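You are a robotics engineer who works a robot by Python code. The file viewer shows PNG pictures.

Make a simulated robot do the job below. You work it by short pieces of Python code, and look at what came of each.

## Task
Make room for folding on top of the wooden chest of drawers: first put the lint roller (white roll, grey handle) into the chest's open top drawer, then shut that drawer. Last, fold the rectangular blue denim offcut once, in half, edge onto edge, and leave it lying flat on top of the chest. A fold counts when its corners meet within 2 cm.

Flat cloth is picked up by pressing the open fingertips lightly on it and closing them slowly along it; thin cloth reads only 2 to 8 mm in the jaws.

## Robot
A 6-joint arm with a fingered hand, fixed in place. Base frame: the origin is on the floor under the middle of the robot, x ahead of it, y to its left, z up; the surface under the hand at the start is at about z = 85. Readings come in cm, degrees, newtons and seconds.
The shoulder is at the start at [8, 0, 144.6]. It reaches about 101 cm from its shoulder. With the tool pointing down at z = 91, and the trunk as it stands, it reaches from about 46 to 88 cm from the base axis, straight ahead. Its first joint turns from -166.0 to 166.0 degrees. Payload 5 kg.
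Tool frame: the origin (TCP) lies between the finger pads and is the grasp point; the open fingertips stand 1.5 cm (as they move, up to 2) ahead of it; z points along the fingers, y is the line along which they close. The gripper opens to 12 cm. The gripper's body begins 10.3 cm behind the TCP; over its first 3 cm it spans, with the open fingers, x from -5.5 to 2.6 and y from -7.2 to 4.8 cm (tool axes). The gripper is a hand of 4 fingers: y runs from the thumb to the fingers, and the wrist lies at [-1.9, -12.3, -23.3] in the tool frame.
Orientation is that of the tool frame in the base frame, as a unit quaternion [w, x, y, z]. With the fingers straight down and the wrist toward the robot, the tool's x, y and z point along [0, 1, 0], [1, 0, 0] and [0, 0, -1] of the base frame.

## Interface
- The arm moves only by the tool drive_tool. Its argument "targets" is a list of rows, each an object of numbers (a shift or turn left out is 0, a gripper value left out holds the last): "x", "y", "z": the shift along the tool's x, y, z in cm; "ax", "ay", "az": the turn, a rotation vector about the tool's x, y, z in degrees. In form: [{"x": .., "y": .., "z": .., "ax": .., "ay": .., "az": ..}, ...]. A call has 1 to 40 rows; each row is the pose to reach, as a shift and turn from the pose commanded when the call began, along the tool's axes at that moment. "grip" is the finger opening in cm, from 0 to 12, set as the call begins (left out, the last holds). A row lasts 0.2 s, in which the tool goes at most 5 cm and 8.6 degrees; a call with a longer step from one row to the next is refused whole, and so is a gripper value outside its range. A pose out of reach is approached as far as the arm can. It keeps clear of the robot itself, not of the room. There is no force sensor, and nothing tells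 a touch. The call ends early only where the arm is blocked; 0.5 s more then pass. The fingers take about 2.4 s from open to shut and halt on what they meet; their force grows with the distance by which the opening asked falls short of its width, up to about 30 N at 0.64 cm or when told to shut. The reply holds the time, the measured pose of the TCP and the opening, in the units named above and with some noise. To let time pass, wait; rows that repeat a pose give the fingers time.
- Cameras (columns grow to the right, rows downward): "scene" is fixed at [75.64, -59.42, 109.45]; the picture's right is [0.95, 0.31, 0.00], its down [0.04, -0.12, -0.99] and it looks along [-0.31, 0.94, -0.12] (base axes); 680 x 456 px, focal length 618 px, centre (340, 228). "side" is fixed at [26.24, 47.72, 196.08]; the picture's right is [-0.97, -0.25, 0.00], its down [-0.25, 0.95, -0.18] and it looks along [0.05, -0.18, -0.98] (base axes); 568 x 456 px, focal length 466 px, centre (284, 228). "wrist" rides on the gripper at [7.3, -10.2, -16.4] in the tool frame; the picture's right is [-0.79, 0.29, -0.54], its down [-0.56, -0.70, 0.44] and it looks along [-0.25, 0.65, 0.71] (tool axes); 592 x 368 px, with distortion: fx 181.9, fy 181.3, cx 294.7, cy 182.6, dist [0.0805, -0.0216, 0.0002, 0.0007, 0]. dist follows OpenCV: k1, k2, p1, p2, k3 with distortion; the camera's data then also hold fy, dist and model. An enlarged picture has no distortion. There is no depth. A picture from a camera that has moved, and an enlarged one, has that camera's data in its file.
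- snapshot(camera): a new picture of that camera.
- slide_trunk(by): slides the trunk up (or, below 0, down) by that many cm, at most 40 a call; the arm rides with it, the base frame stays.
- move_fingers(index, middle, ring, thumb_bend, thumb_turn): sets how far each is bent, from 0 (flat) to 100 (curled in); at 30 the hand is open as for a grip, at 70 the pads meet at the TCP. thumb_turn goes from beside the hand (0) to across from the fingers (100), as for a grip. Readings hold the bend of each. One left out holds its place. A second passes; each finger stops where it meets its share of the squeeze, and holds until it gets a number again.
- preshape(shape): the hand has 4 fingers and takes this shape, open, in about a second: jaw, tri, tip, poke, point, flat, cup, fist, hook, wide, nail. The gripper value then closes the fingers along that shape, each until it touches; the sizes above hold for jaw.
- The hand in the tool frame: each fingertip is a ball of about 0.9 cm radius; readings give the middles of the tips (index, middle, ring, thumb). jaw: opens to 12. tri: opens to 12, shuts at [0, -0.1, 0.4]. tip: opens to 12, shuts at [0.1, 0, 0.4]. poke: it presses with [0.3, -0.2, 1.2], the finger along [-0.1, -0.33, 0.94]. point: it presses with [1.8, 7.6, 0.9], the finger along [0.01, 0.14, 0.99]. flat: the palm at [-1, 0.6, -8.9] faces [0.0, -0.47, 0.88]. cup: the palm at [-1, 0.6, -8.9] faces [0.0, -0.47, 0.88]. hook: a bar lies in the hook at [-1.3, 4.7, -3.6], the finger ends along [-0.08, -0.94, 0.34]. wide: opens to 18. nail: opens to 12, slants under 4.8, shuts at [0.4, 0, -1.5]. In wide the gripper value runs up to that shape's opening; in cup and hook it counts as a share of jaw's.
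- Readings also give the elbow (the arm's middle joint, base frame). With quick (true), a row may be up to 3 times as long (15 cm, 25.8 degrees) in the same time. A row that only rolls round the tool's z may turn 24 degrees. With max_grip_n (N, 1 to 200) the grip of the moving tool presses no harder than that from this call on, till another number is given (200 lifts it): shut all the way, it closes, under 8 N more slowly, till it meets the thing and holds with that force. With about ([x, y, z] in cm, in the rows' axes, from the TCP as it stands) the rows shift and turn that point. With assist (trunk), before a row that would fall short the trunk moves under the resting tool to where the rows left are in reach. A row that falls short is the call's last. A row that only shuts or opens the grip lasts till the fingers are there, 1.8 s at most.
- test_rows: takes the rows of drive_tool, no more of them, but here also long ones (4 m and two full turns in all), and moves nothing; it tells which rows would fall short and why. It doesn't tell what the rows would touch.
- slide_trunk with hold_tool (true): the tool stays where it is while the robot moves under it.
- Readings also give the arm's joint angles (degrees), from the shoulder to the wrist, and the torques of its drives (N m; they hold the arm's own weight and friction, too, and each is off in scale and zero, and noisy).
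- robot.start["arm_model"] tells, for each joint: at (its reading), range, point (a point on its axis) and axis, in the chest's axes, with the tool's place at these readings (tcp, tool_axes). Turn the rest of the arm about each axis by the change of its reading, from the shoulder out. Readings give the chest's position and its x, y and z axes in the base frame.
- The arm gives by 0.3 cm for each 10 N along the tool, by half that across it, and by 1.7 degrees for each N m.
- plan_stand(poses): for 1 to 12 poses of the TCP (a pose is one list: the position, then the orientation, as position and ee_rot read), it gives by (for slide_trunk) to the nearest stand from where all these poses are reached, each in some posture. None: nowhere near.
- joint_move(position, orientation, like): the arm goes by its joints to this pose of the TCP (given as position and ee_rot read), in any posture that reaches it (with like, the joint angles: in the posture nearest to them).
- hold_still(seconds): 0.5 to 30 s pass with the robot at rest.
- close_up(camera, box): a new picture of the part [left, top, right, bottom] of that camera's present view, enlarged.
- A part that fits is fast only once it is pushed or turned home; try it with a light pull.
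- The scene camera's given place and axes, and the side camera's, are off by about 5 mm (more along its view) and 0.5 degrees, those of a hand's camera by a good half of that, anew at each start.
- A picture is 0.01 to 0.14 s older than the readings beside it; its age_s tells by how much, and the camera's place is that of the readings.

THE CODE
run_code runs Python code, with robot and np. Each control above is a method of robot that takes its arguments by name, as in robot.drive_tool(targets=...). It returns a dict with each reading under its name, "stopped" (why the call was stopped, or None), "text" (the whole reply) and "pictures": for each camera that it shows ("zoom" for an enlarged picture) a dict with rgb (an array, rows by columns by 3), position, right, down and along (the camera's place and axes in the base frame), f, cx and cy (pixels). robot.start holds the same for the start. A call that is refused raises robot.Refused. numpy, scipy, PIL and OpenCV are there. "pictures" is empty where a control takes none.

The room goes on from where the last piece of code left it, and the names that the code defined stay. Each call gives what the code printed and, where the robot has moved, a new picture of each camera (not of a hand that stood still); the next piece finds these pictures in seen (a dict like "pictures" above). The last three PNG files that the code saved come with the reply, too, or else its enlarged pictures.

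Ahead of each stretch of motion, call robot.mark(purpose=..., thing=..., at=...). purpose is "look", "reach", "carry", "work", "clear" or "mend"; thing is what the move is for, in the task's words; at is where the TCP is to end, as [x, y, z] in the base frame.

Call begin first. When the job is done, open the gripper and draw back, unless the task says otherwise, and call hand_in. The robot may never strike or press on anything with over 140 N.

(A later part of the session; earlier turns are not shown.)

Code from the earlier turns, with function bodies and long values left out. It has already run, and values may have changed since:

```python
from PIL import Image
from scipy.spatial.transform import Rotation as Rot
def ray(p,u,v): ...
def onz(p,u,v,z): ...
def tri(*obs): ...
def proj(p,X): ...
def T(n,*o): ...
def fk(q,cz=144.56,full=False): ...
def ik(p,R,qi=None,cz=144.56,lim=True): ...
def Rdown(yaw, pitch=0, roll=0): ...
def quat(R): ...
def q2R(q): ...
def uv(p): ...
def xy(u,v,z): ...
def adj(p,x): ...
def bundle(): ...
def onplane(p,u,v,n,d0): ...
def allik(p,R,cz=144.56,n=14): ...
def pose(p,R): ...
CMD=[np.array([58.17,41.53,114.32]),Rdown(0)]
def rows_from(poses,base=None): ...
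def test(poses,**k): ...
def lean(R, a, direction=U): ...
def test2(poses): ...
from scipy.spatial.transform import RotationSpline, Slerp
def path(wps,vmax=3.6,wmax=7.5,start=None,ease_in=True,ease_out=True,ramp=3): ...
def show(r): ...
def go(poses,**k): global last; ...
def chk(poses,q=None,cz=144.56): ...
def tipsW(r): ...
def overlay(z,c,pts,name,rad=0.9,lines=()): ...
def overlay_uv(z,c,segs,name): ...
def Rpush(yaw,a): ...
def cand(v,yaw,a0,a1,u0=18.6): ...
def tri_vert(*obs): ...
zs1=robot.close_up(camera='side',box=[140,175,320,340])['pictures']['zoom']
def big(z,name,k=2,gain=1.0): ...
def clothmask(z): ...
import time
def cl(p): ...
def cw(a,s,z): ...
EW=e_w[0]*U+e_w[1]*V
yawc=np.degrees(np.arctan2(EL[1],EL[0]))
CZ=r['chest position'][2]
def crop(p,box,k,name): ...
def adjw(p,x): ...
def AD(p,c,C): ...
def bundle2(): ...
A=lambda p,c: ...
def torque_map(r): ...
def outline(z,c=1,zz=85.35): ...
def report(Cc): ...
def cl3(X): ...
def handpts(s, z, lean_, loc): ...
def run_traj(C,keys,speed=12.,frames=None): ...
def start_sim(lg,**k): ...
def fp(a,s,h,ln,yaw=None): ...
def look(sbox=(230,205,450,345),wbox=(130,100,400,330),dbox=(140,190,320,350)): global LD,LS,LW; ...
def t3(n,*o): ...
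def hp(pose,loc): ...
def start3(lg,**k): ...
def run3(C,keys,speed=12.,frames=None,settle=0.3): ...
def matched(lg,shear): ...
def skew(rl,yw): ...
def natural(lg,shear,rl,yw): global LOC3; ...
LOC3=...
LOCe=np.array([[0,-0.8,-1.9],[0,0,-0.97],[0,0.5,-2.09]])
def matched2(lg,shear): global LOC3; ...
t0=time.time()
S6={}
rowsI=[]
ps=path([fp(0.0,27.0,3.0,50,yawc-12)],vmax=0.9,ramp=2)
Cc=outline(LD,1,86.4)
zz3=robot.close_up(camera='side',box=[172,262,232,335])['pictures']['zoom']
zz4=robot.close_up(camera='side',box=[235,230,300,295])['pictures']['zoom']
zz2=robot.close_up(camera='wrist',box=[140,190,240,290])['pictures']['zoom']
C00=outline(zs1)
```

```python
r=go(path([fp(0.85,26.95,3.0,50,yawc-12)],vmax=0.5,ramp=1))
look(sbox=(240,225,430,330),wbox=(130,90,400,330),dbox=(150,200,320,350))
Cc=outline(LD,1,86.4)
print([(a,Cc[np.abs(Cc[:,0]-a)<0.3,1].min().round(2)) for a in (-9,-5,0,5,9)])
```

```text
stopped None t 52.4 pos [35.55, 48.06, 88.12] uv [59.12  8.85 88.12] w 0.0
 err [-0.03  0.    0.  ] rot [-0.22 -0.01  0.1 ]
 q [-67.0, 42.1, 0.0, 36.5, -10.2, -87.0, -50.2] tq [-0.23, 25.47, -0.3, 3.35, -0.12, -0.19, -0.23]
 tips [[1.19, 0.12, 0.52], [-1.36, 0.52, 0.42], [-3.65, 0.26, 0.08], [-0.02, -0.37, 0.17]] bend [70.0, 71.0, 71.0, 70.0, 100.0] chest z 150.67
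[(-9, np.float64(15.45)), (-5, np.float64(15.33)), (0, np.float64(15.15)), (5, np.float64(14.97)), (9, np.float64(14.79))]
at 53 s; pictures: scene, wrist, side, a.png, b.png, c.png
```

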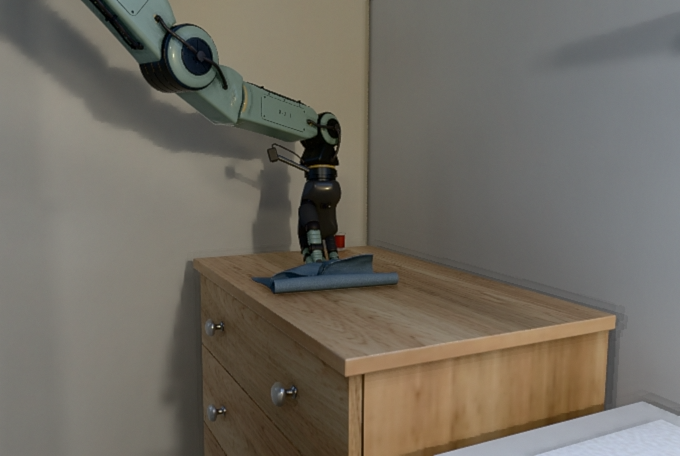

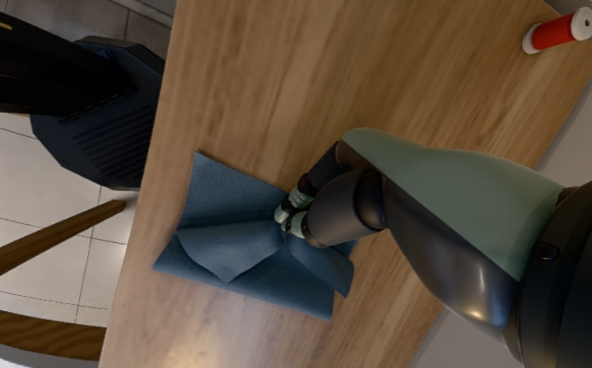

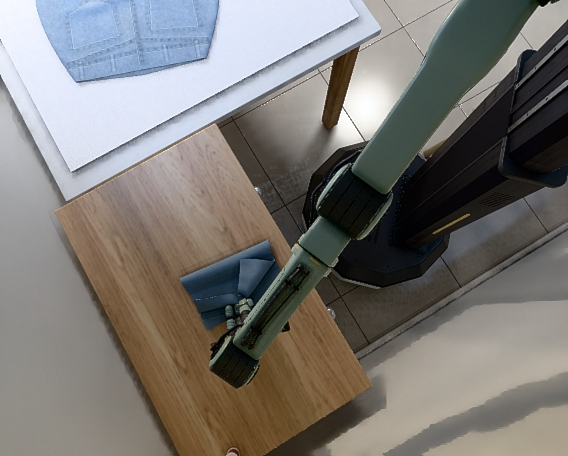

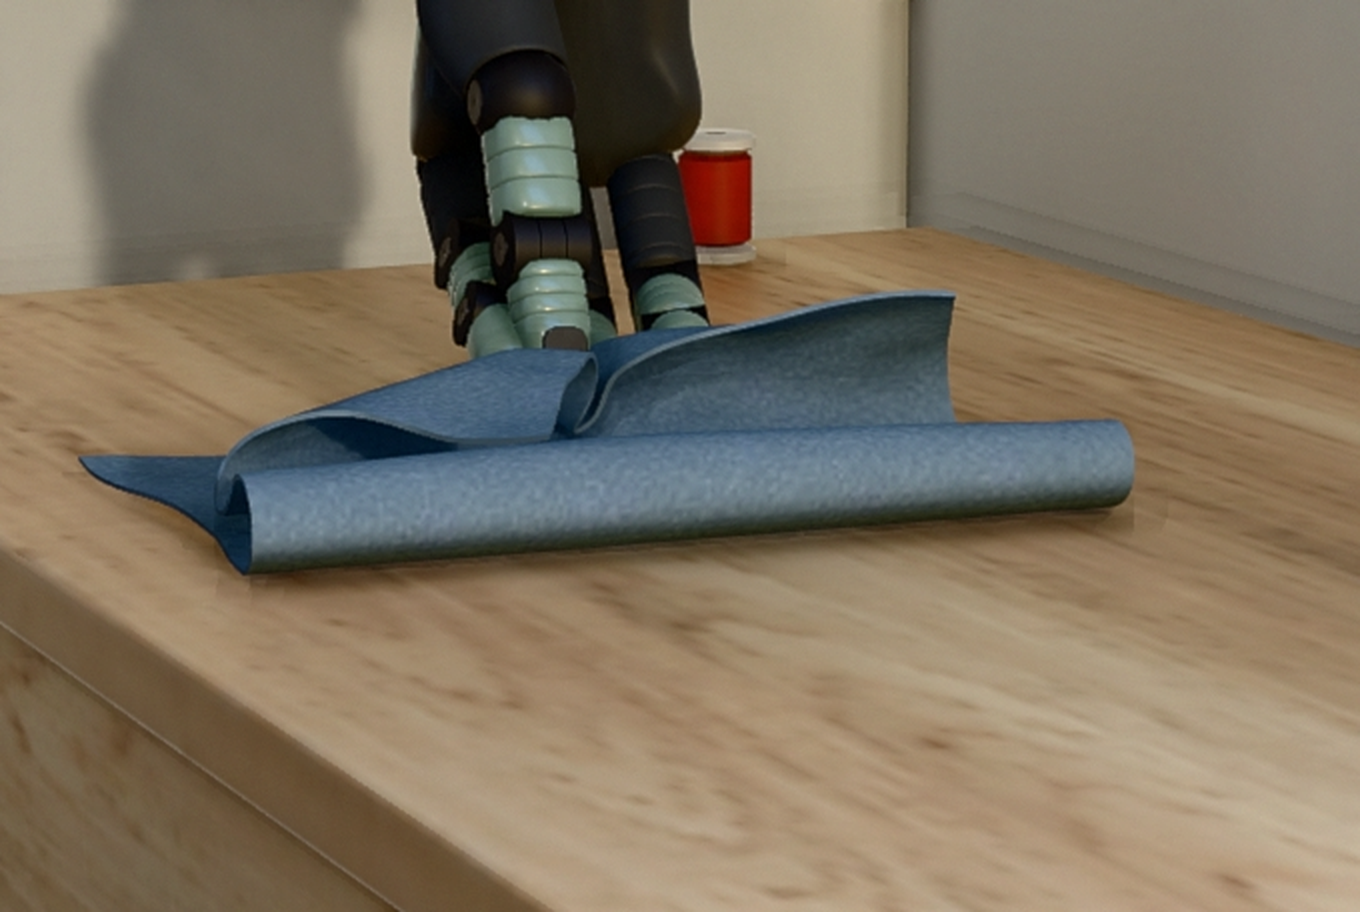

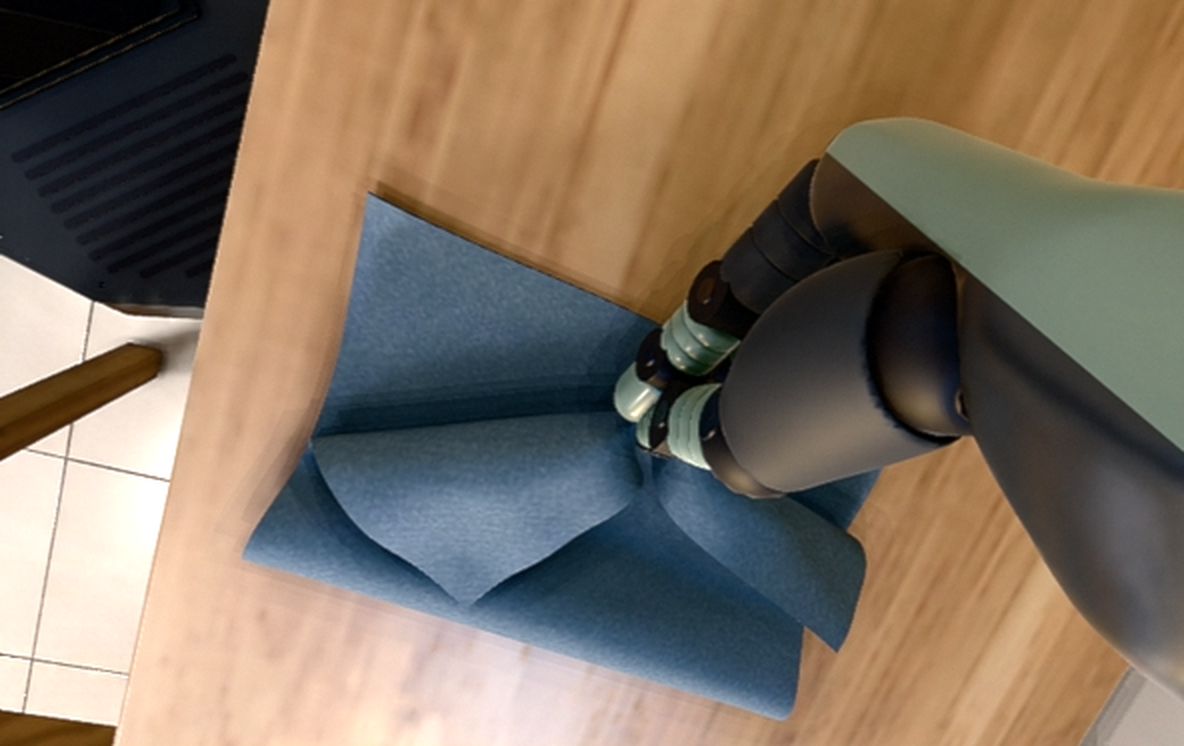

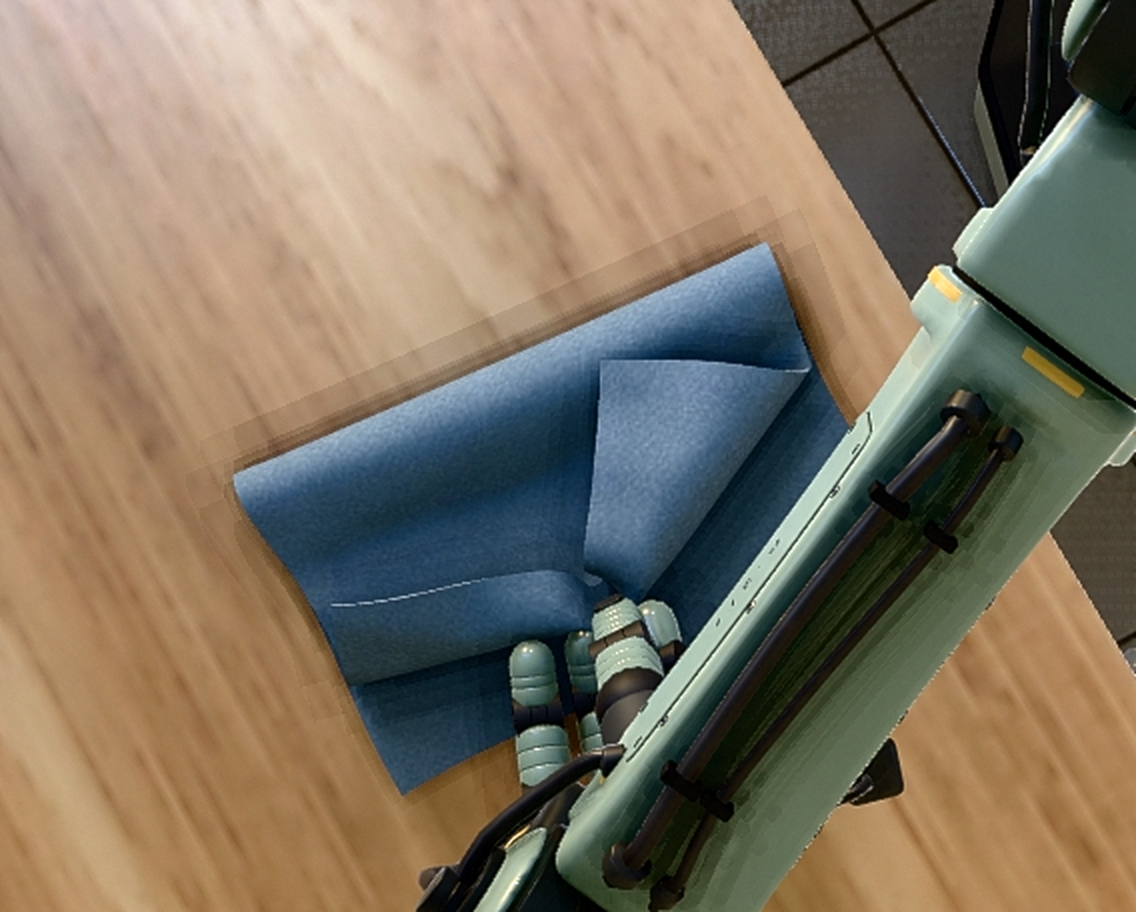

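```python
rel=[fp(0.85,26.95,3.2,50,yawc-12),fp(0.85,26.95,3.45,50,yawc-12),fp(0.85,27.0,3.7,50,yawc-12),fp(0.85,27.2,3.85,50,yawc-12)]
ps=rel+path([fp(0.5,31,4.8,44,yawc-12),fp(-0.5,33,10,36,yawc-10)],start=rel[-1],vmax=1.8,wmax=4)
chk(ps[::2],cz=CZ); t=test2(ps); print(t)
if t.startswith('every'):
    robot.mark(purpose='clear',thing='blue denim offcut',at=[float(a) for a in ps[-1][0]])
    r=go(ps,grip=3.0)
look(sbox=(240,225,430,330),wbox=(130,120,400,360),dbox=(150,200,320,350))
```

```text
0 [59.14  8.82 88.32] [-67.  42.  37. -10. -87. -50.] elbow [ 20.  28. 123.] 
1 [59.15  8.87 88.82] [-67.  42.  39. -10. -88. -50.] elbow [ 20.  28. 123.] 
2 [59.16  9.51 88.98] [-67.  42.  39. -10. -88. -50.] elbow [ 20.  28. 123.] 
3 [59.14 11.65 89.36] [-68.  41.  41.  -7. -89. -50.] elbow [ 19.  28. 123.] 
4 [58.95 13.97 91.19] [-69.  38.  52.  -3. -92. -51.] elbow [ 18.  26. 121.] 
5 [58.5  14.86 93.83] [-68.  35.  61.  -0. -97. -52.] elbow [ 18.  25. 120.] 
6 [58.27 14.96 95.12] [-68.  34.  65.   1. -99. -52.] elbow [ 18.  24. 119.] 
every row is in reach
stopped None t 55.5 pos [30.48, 51.99, 95.32] uv [58.32 15.21 95.32] w 2.86
 err [-0.15  0.21  0.2 ] rot [0.19 0.23 0.05]
 q [-68.2, 34.3, 0.0, 65.8, 1.1, -99.3, -52.2] tq [0.01, 23.98, 0.07, 3.77, 0.26, 0.19, -0.19]
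 tips [[0.81, 2.37, 0.55], [-1.38, 2.45, 0.55], [-3.64, 2.49, 0.02], [-0.02, -2.53, 0.45]] bend [60.0, 60.0, 60.0, 60.0, 100.0] chest z 150.68
at 56 s; pictures: scene, wrist, side, a.png, b.png, c.png
```

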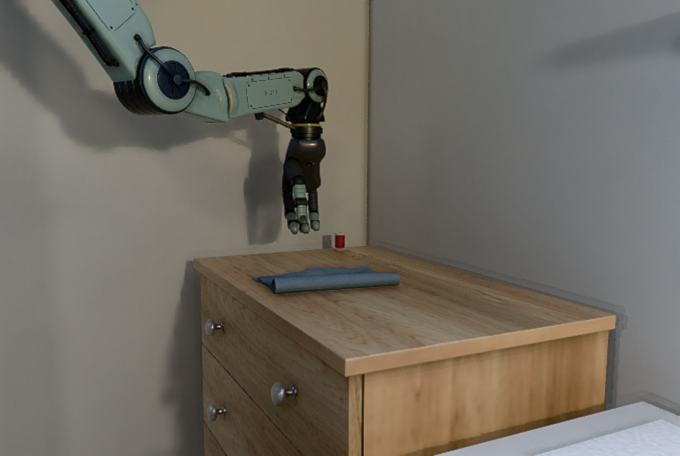

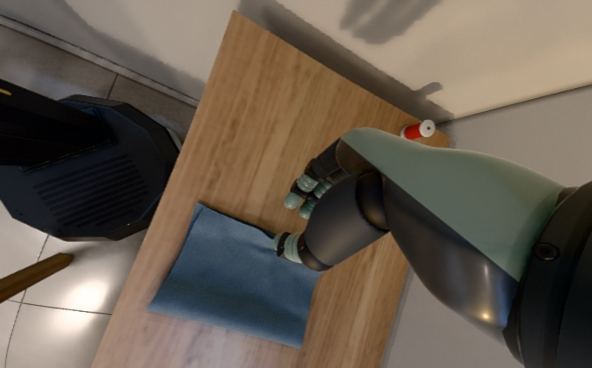

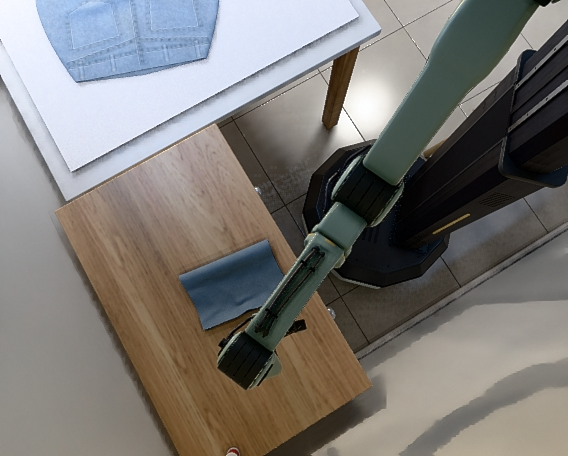

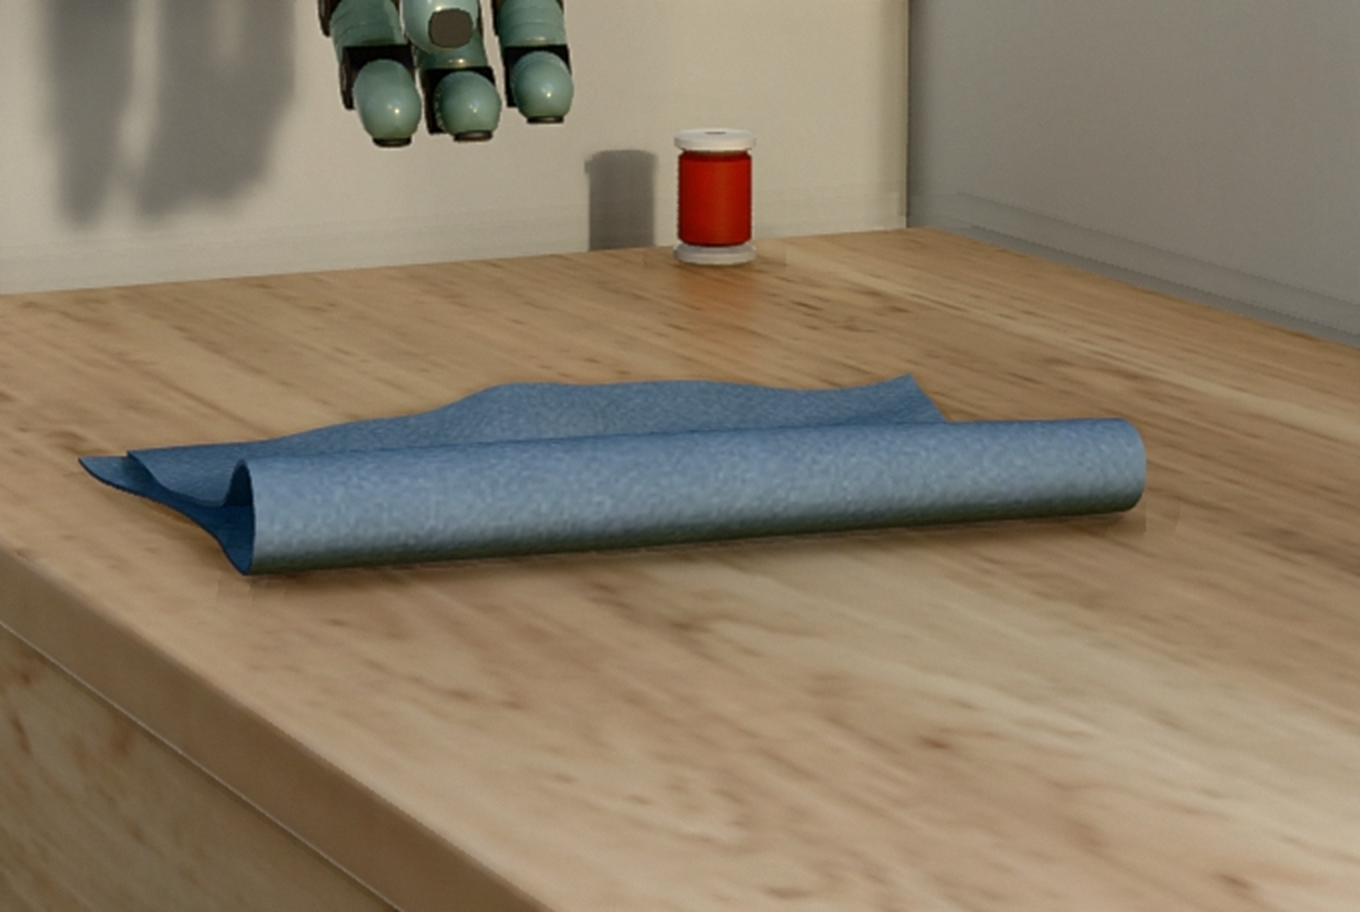

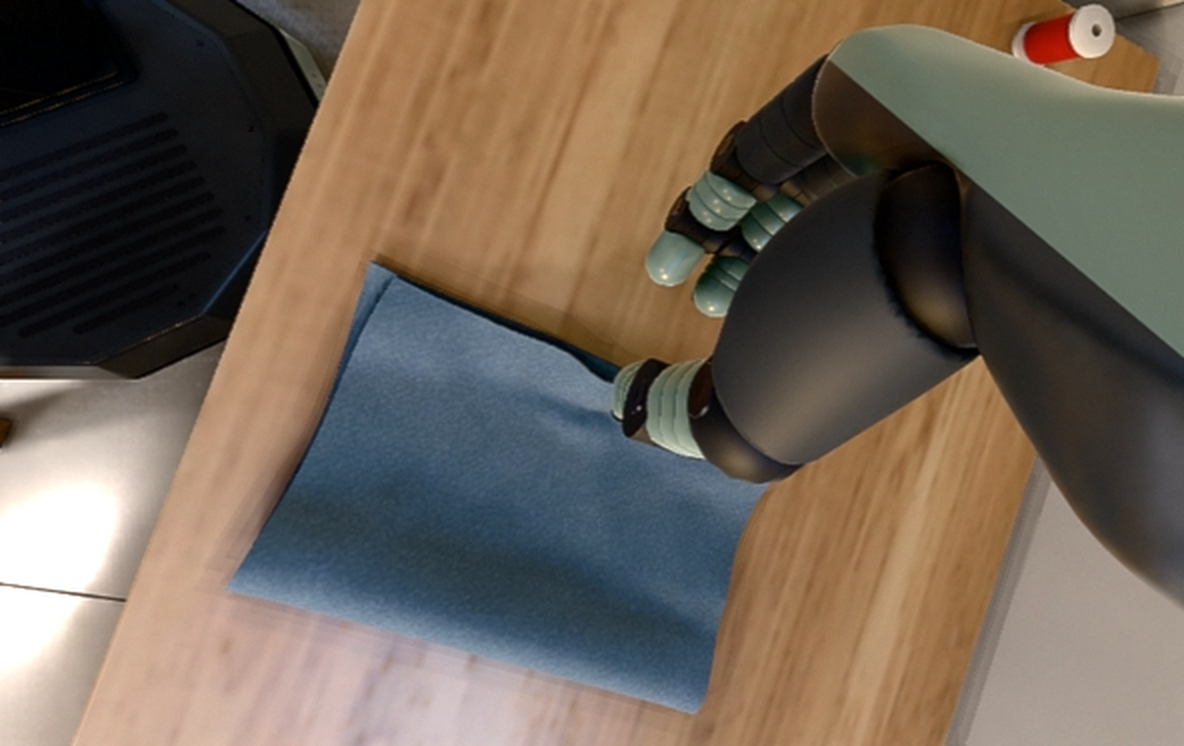

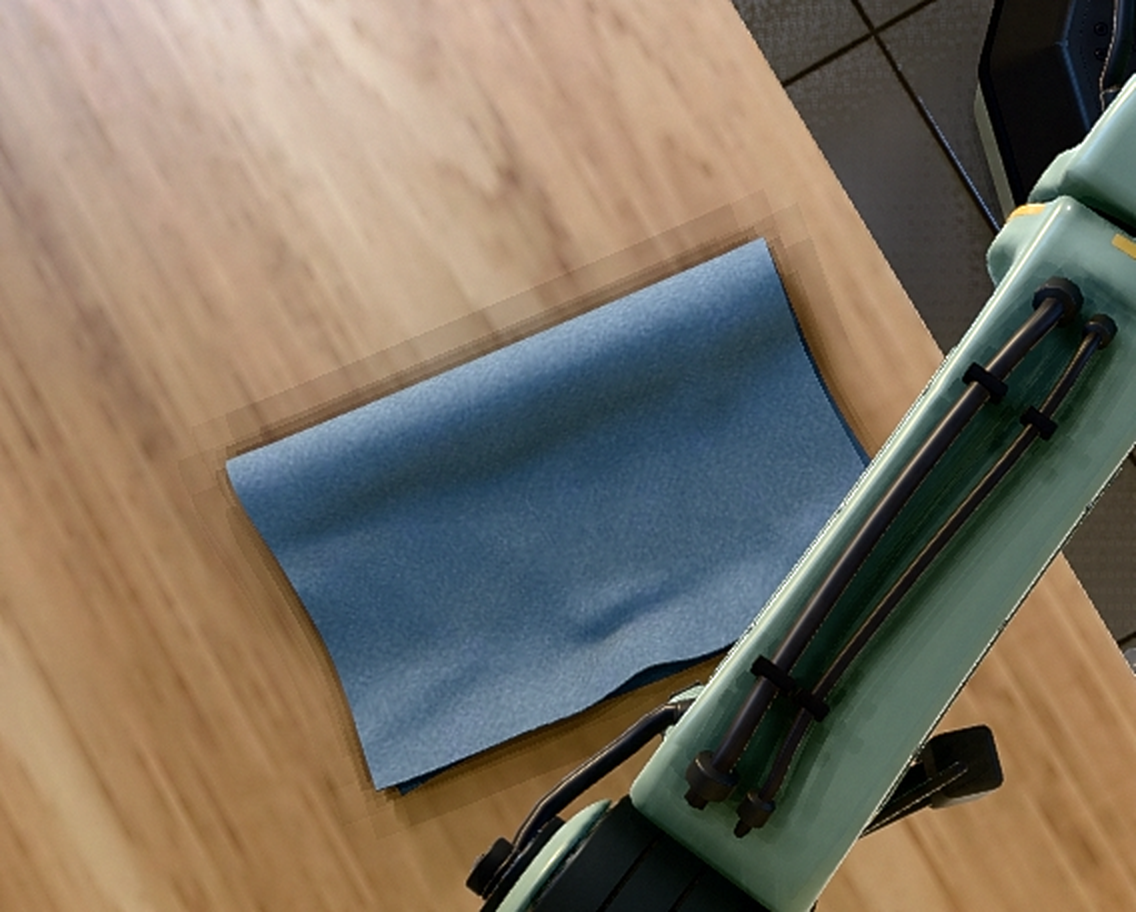

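```python
LS4,LW4,LD4=LS,LW,LD
nf=t3('NF top',(LS,0,127,452),(LW,2,393,277))
ff=t3('FF',(LS,0,79,458),(LW,2,371,262))
nb=t3('NB top',(LS,0,911,375),(LD,1,375,789))
fb=cl3(onz(A(LD,1),402/2,795/2,85.35)); print('FB',fb)
print('gaps',np.linalg.norm(nf-ff),np.linalg.norm(nb-fb),nf-ff,nb-fb)
t3('edge hump',(LS,0,510,384),(LD,1,650,666))
t3('edge hump2',(LS,0,690,381),(LD,1,555,723))
t3('fold back',(LS,0,1146,462),(LD,1,226,462))
t3('fold front',(LS,0,255,520),(LD,1,764,238))
for pt in [(1125,419),(1125,510)]: print('loop back',cl3(onplane(A(LS,0),pt[0]/2,pt[1]/2,EW,cw(11.8,0,0)@EW)))
for pt in [(244,459),(248,575)]: print('loop front',cl3(onplane(A(LS,0),pt[0]/2,pt[1]/2,EW,cw(-10.5,0,0)@EW)))
za1=robot.close_up(camera='scene',box=[245,255,325,305])['pictures']['zoom']
za2=robot.close_up(camera='scene',box=[325,250,410,300])['pictures']['zoom']
za3=robot.close_up(camera='side',box=[185,285,265,345])['pictures']['zoom']
big(za1,'a.png',gain=1.6); big(za2,'b.png',gain=1.6); big(za3,'c.png',gain=1.7)
```

```text
NF top [-10.16  29.28   0.51] [0.11 0.11]
FF [-11.31  29.54   0.39] [0.06 0.06]
NB top [11.72 27.83  1.35] [0.06 0.06]
FB [11.13 28.41  0.23]
gaps 1.193038407527748 1.397777433791902 [ 1.16 -0.26  0.12] [ 0.59 -0.59  1.12]
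edge hump [ 0.3  28.3   1.79] [0.14 0.14]
edge hump2 [ 4.96 28.45  1.48] [0.38 0.38]
fold back [11.76 14.07  1.62] [0.05 0.05]
fold front [-10.63  15.31   1.67] [0.01 0.01]
loop back [11.8  15.4   2.43]
loop back [11.8  15.31  0.14]
loop front [-10.5   16.7    2.81]
loop front [-10.5   16.45   0.11]
at 56 s; pictures: a.png, b.png, c.png
```

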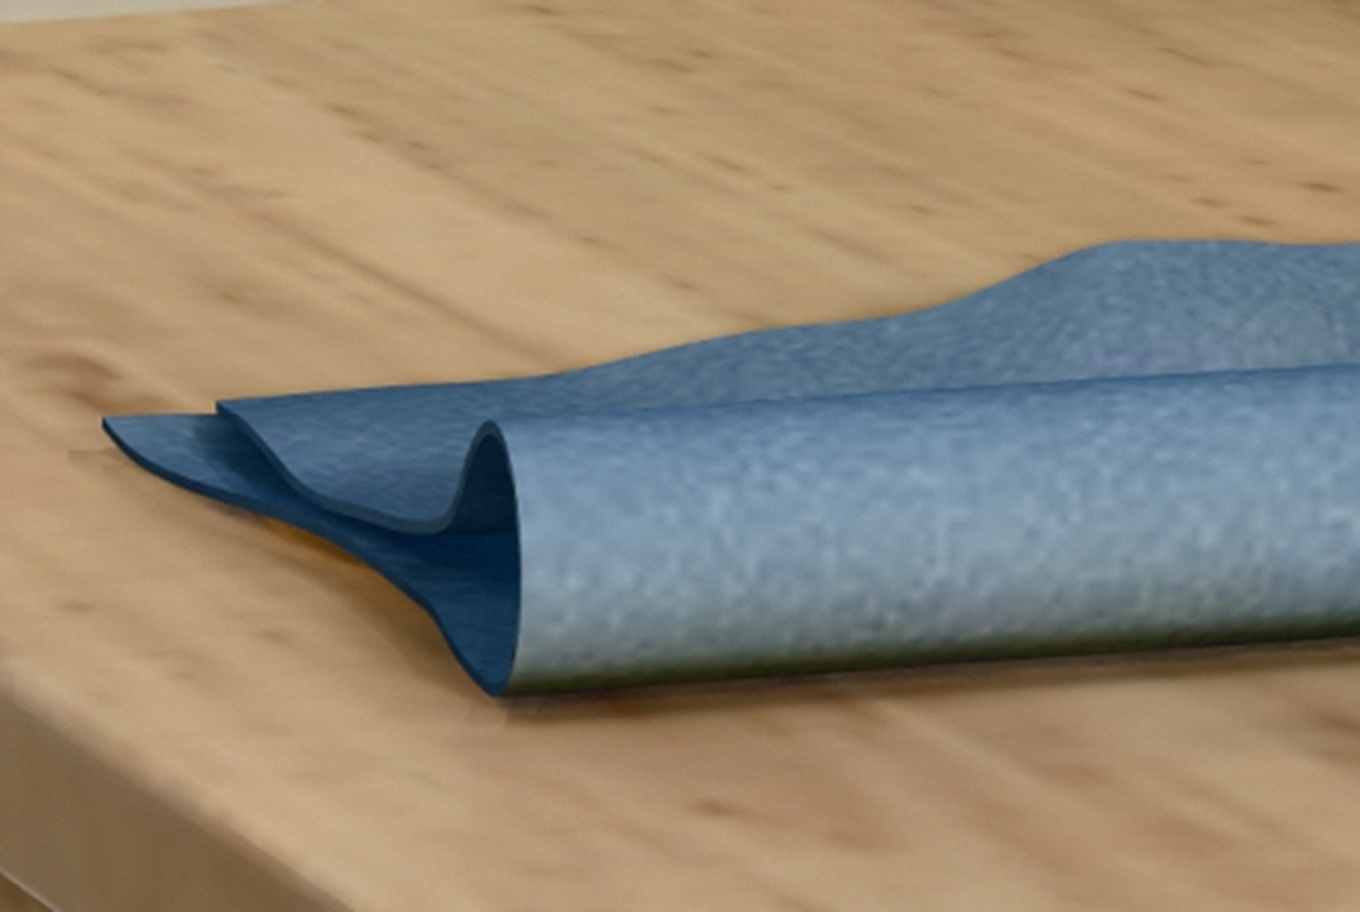

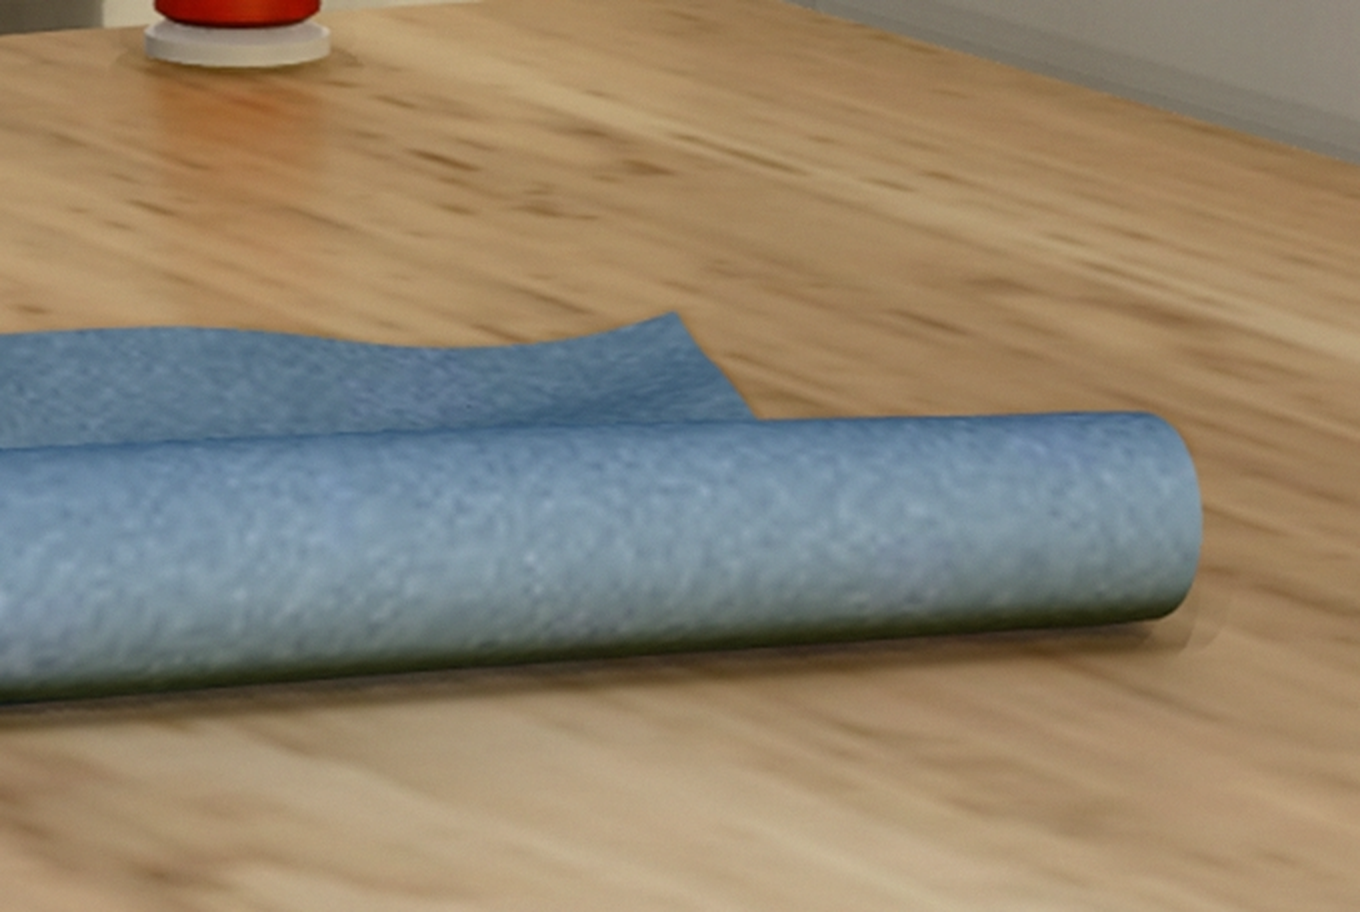

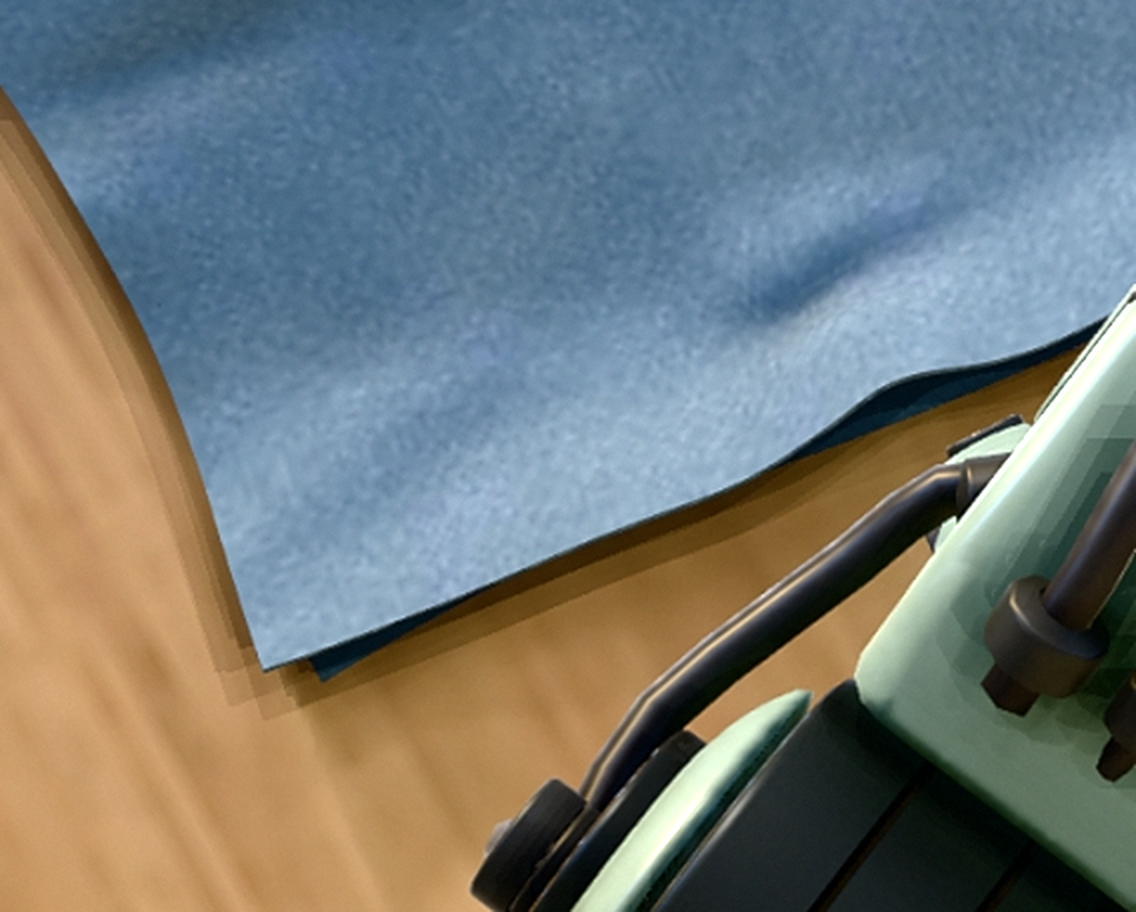

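```python
Rf=Rdown(44.1,pitch=1.5)
PR=cw(0.6,16.1,86.65)
mid=Rot.from_matrix(np.array([CMD[1],Rf])); Rm=Slerp([0,1],mid)(0.6).as_matrix()
ps=path([(cw(0.2,22,96),Rm),(PR+[0,0,5.0],Rf)],vmax=3.0,wmax=7.5,ease_out=False)
ps2=path([(PR,Rf)],start=ps[-1],vmax=1.3,ease_in=False,ramp=3)
chk((ps+ps2)[::3],cz=CZ); t=test(ps+ps2); print(t)
for ft in ([0.8,5.9,0.45],[-1.4,5.9,0.54],[-3.55,5.9,0.03],[0,-5.95,0.2]): print(cl3(PR+Rf@np.array(ft)))
if t.startswith('every'):
    robot.mark(purpose='work',thing='fold of the blue denim offcut',at=[float(a) for a in PR])
    r=go(ps+ps2,grip=10.0)
look(sbox=(240,225,430,330),wbox=(100,120,400,360),dbox=(150,200,320,350))
```

```text
0 [58.26 14.46 95.22] [-68.  33.  67.   1. -99. -51.] elbow [ 18.  24. 119.] 
1 [58.2 10.4 95.8] [-62.  26.  81.   3. -97. -41.] elbow [ 18.  19. 116.] 
2 [58.13  5.8  95.99] [-56.  18.  94.   3. -91. -28.] elbow [ 17.  13. 113.] 
3 [58.08  1.67 95.24] [-51.  10. 101.   2. -82. -13.] elbow [ 15.   8. 111.] 
4 [58.04 -1.98 91.65] [-48.   2. 101.  -3. -66.   4.] elbow [ 12.   4. 110.] 
5 [58.04 -1.98 88.47] [-48.   2.  97.  -3. -60.   4.] elbow [ 12.   4. 110.] 
6 [58.04 -1.98 86.65] [-48.   2.  94.  -3. -57.   4.] elbow [ 12.   4. 110.] 
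every row is in reach
fingertips at the last pose, as now bent (base frame): [[43.6, 41.9, 86.3], [45.1, 40.4, 86.3], [46.7, 38.8, 86.8], [40.6, 38.0, 86.2]]
[ 6.45 17.27  1.23]
[ 6.59 15.07  1.14]
[ 6.71 12.93  1.65]
[-5.33 15.73  1.17]
stopped None t 59.7 pos [42.49, 39.59, 86.73] uv [58.04 -2.05 86.73] w 10.15
 err [ 0.05 -0.06  0.08] rot [-0.15 -0.05 -0.  ]
 q [-47.9, 2.1, 0.0, 93.8, -3.0, -57.7, 4.5] tq [0.31, 12.1, 0.04, 4.92, 0.16, 1.45, -0.22]
 tips [[0.84, 5.93, 0.52], [-1.52, 5.95, 0.42], [-3.59, 5.95, -0.07], [0.07, -5.98, 0.35]] bend [36.0, 37.0, 37.0, 37.0, 98.0] chest z 150.68
at 60 s; pictures: scene, wrist, side, a.png, b.png, c.png
```

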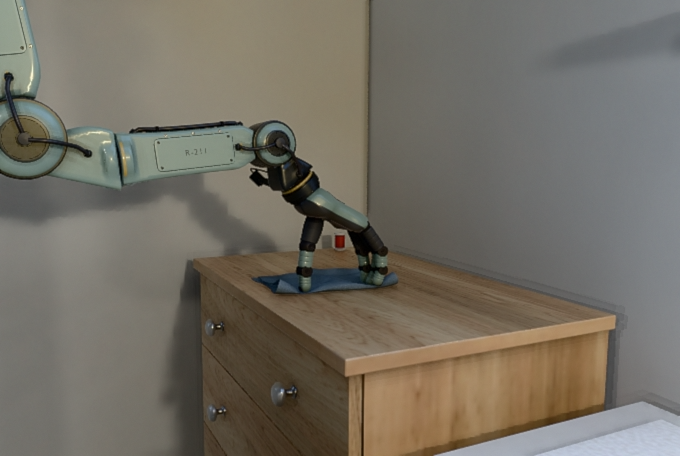

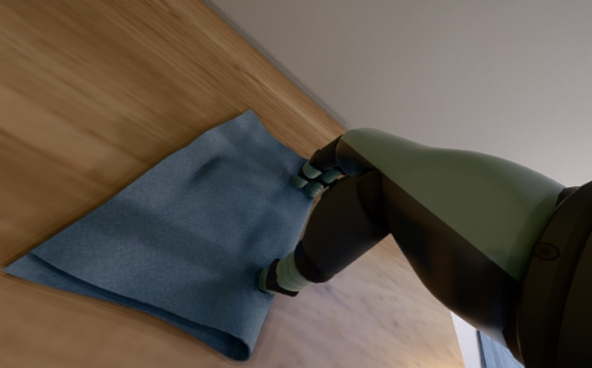

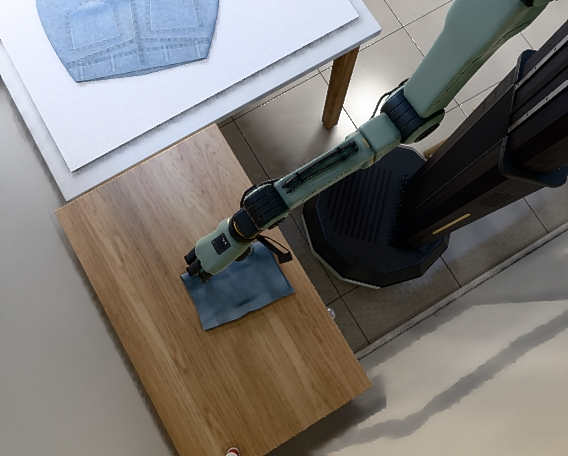

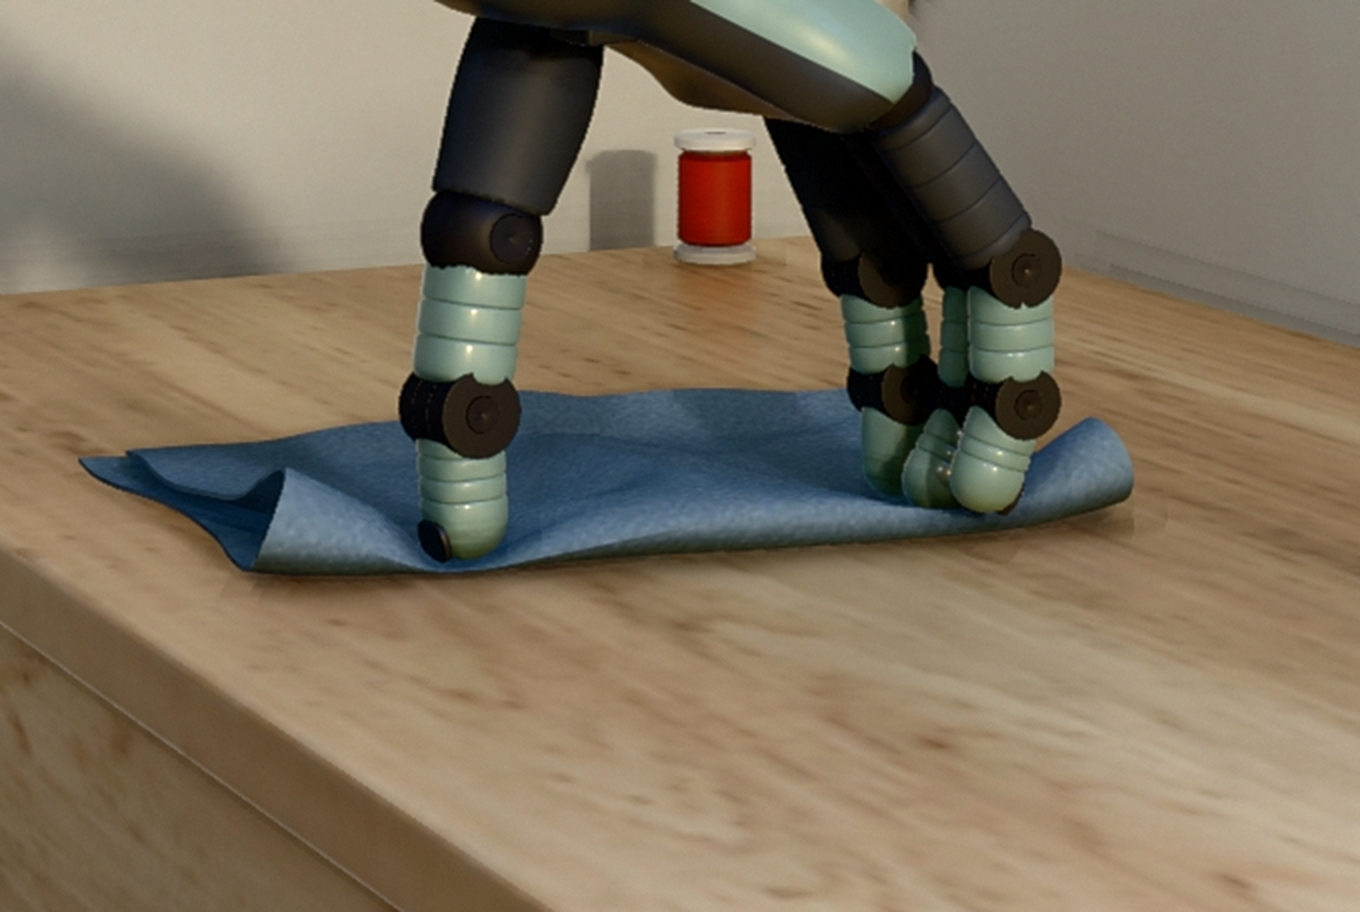

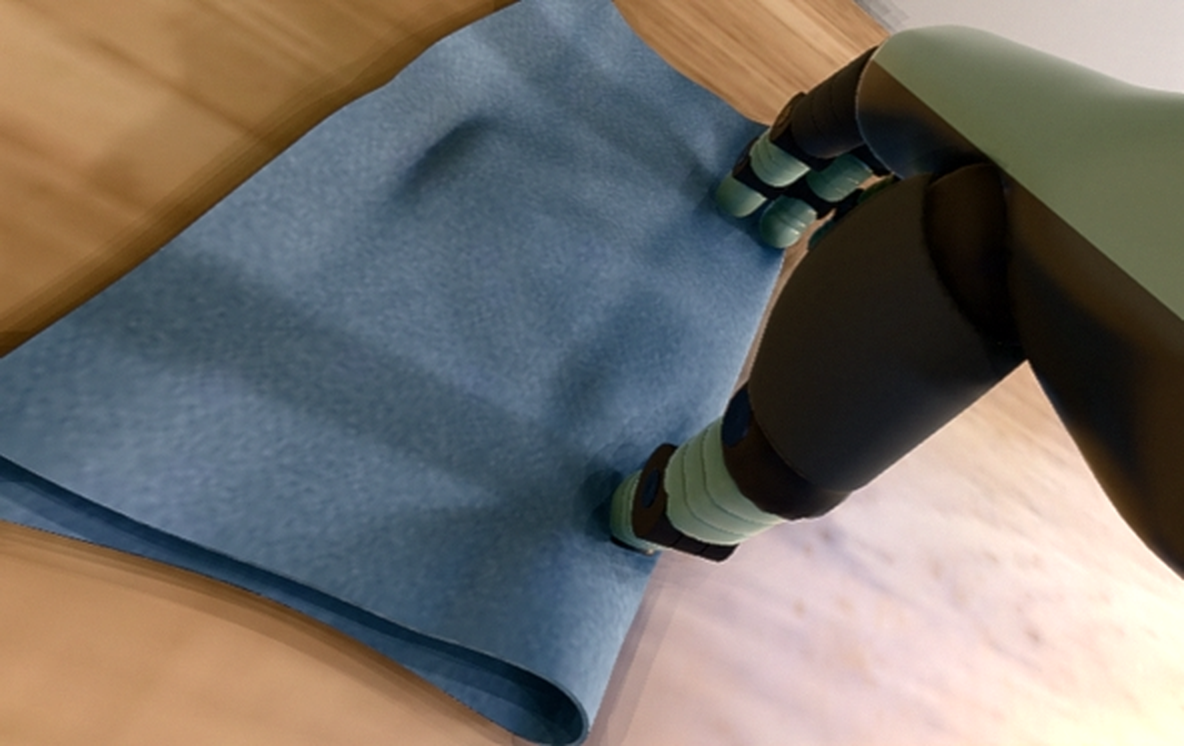

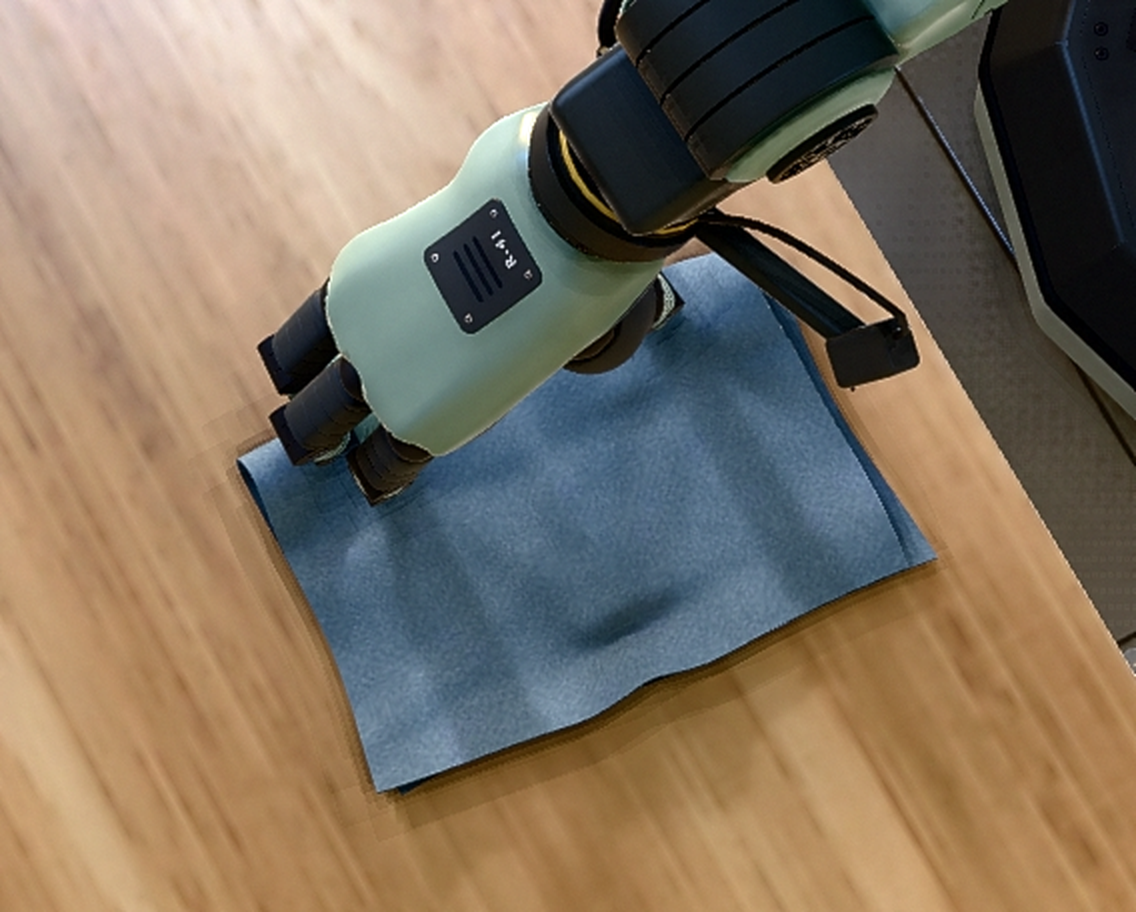

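```python
ps=path([(PR+[0,0,4],Rf),(cw(-2,13,101),Rf)],vmax=3.0,ramp=4)
t=test2(ps); print(t)
if t.startswith('every'):
    robot.mark(purpose='clear',thing='blue denim offcut',at=[float(a) for a in ps[-1][0]])
    r=go(ps)
look(sbox=(240,225,430,330),wbox=(30,140,330,368),dbox=(150,200,320,350))
```

```text
every row is in reach
stopped None t 62.0 pos [42.5, 35.7, 101.11] uv [ 55.3   -4.81 101.11] w 10.15
 err [0.02 0.1  0.11] rot [-0.15 -0.05 -0.  ]
 q [-43.6, 2.3, 0.0, 118.4, 0.2, -82.2, -0.5] tq [-0.56, 11.63, -0.05, 5.0, 0.08, 1.51, -0.12]
 tips [[0.84, 5.93, 0.52], [-1.52, 5.95, 0.42], [-3.59, 5.95, -0.07], [0.07, -5.98, 0.35]] bend [36.0, 37.0, 37.0, 37.0, 98.0] chest z 150.67
at 62 s; pictures: scene, wrist, side, a.png, b.png, c.png
```

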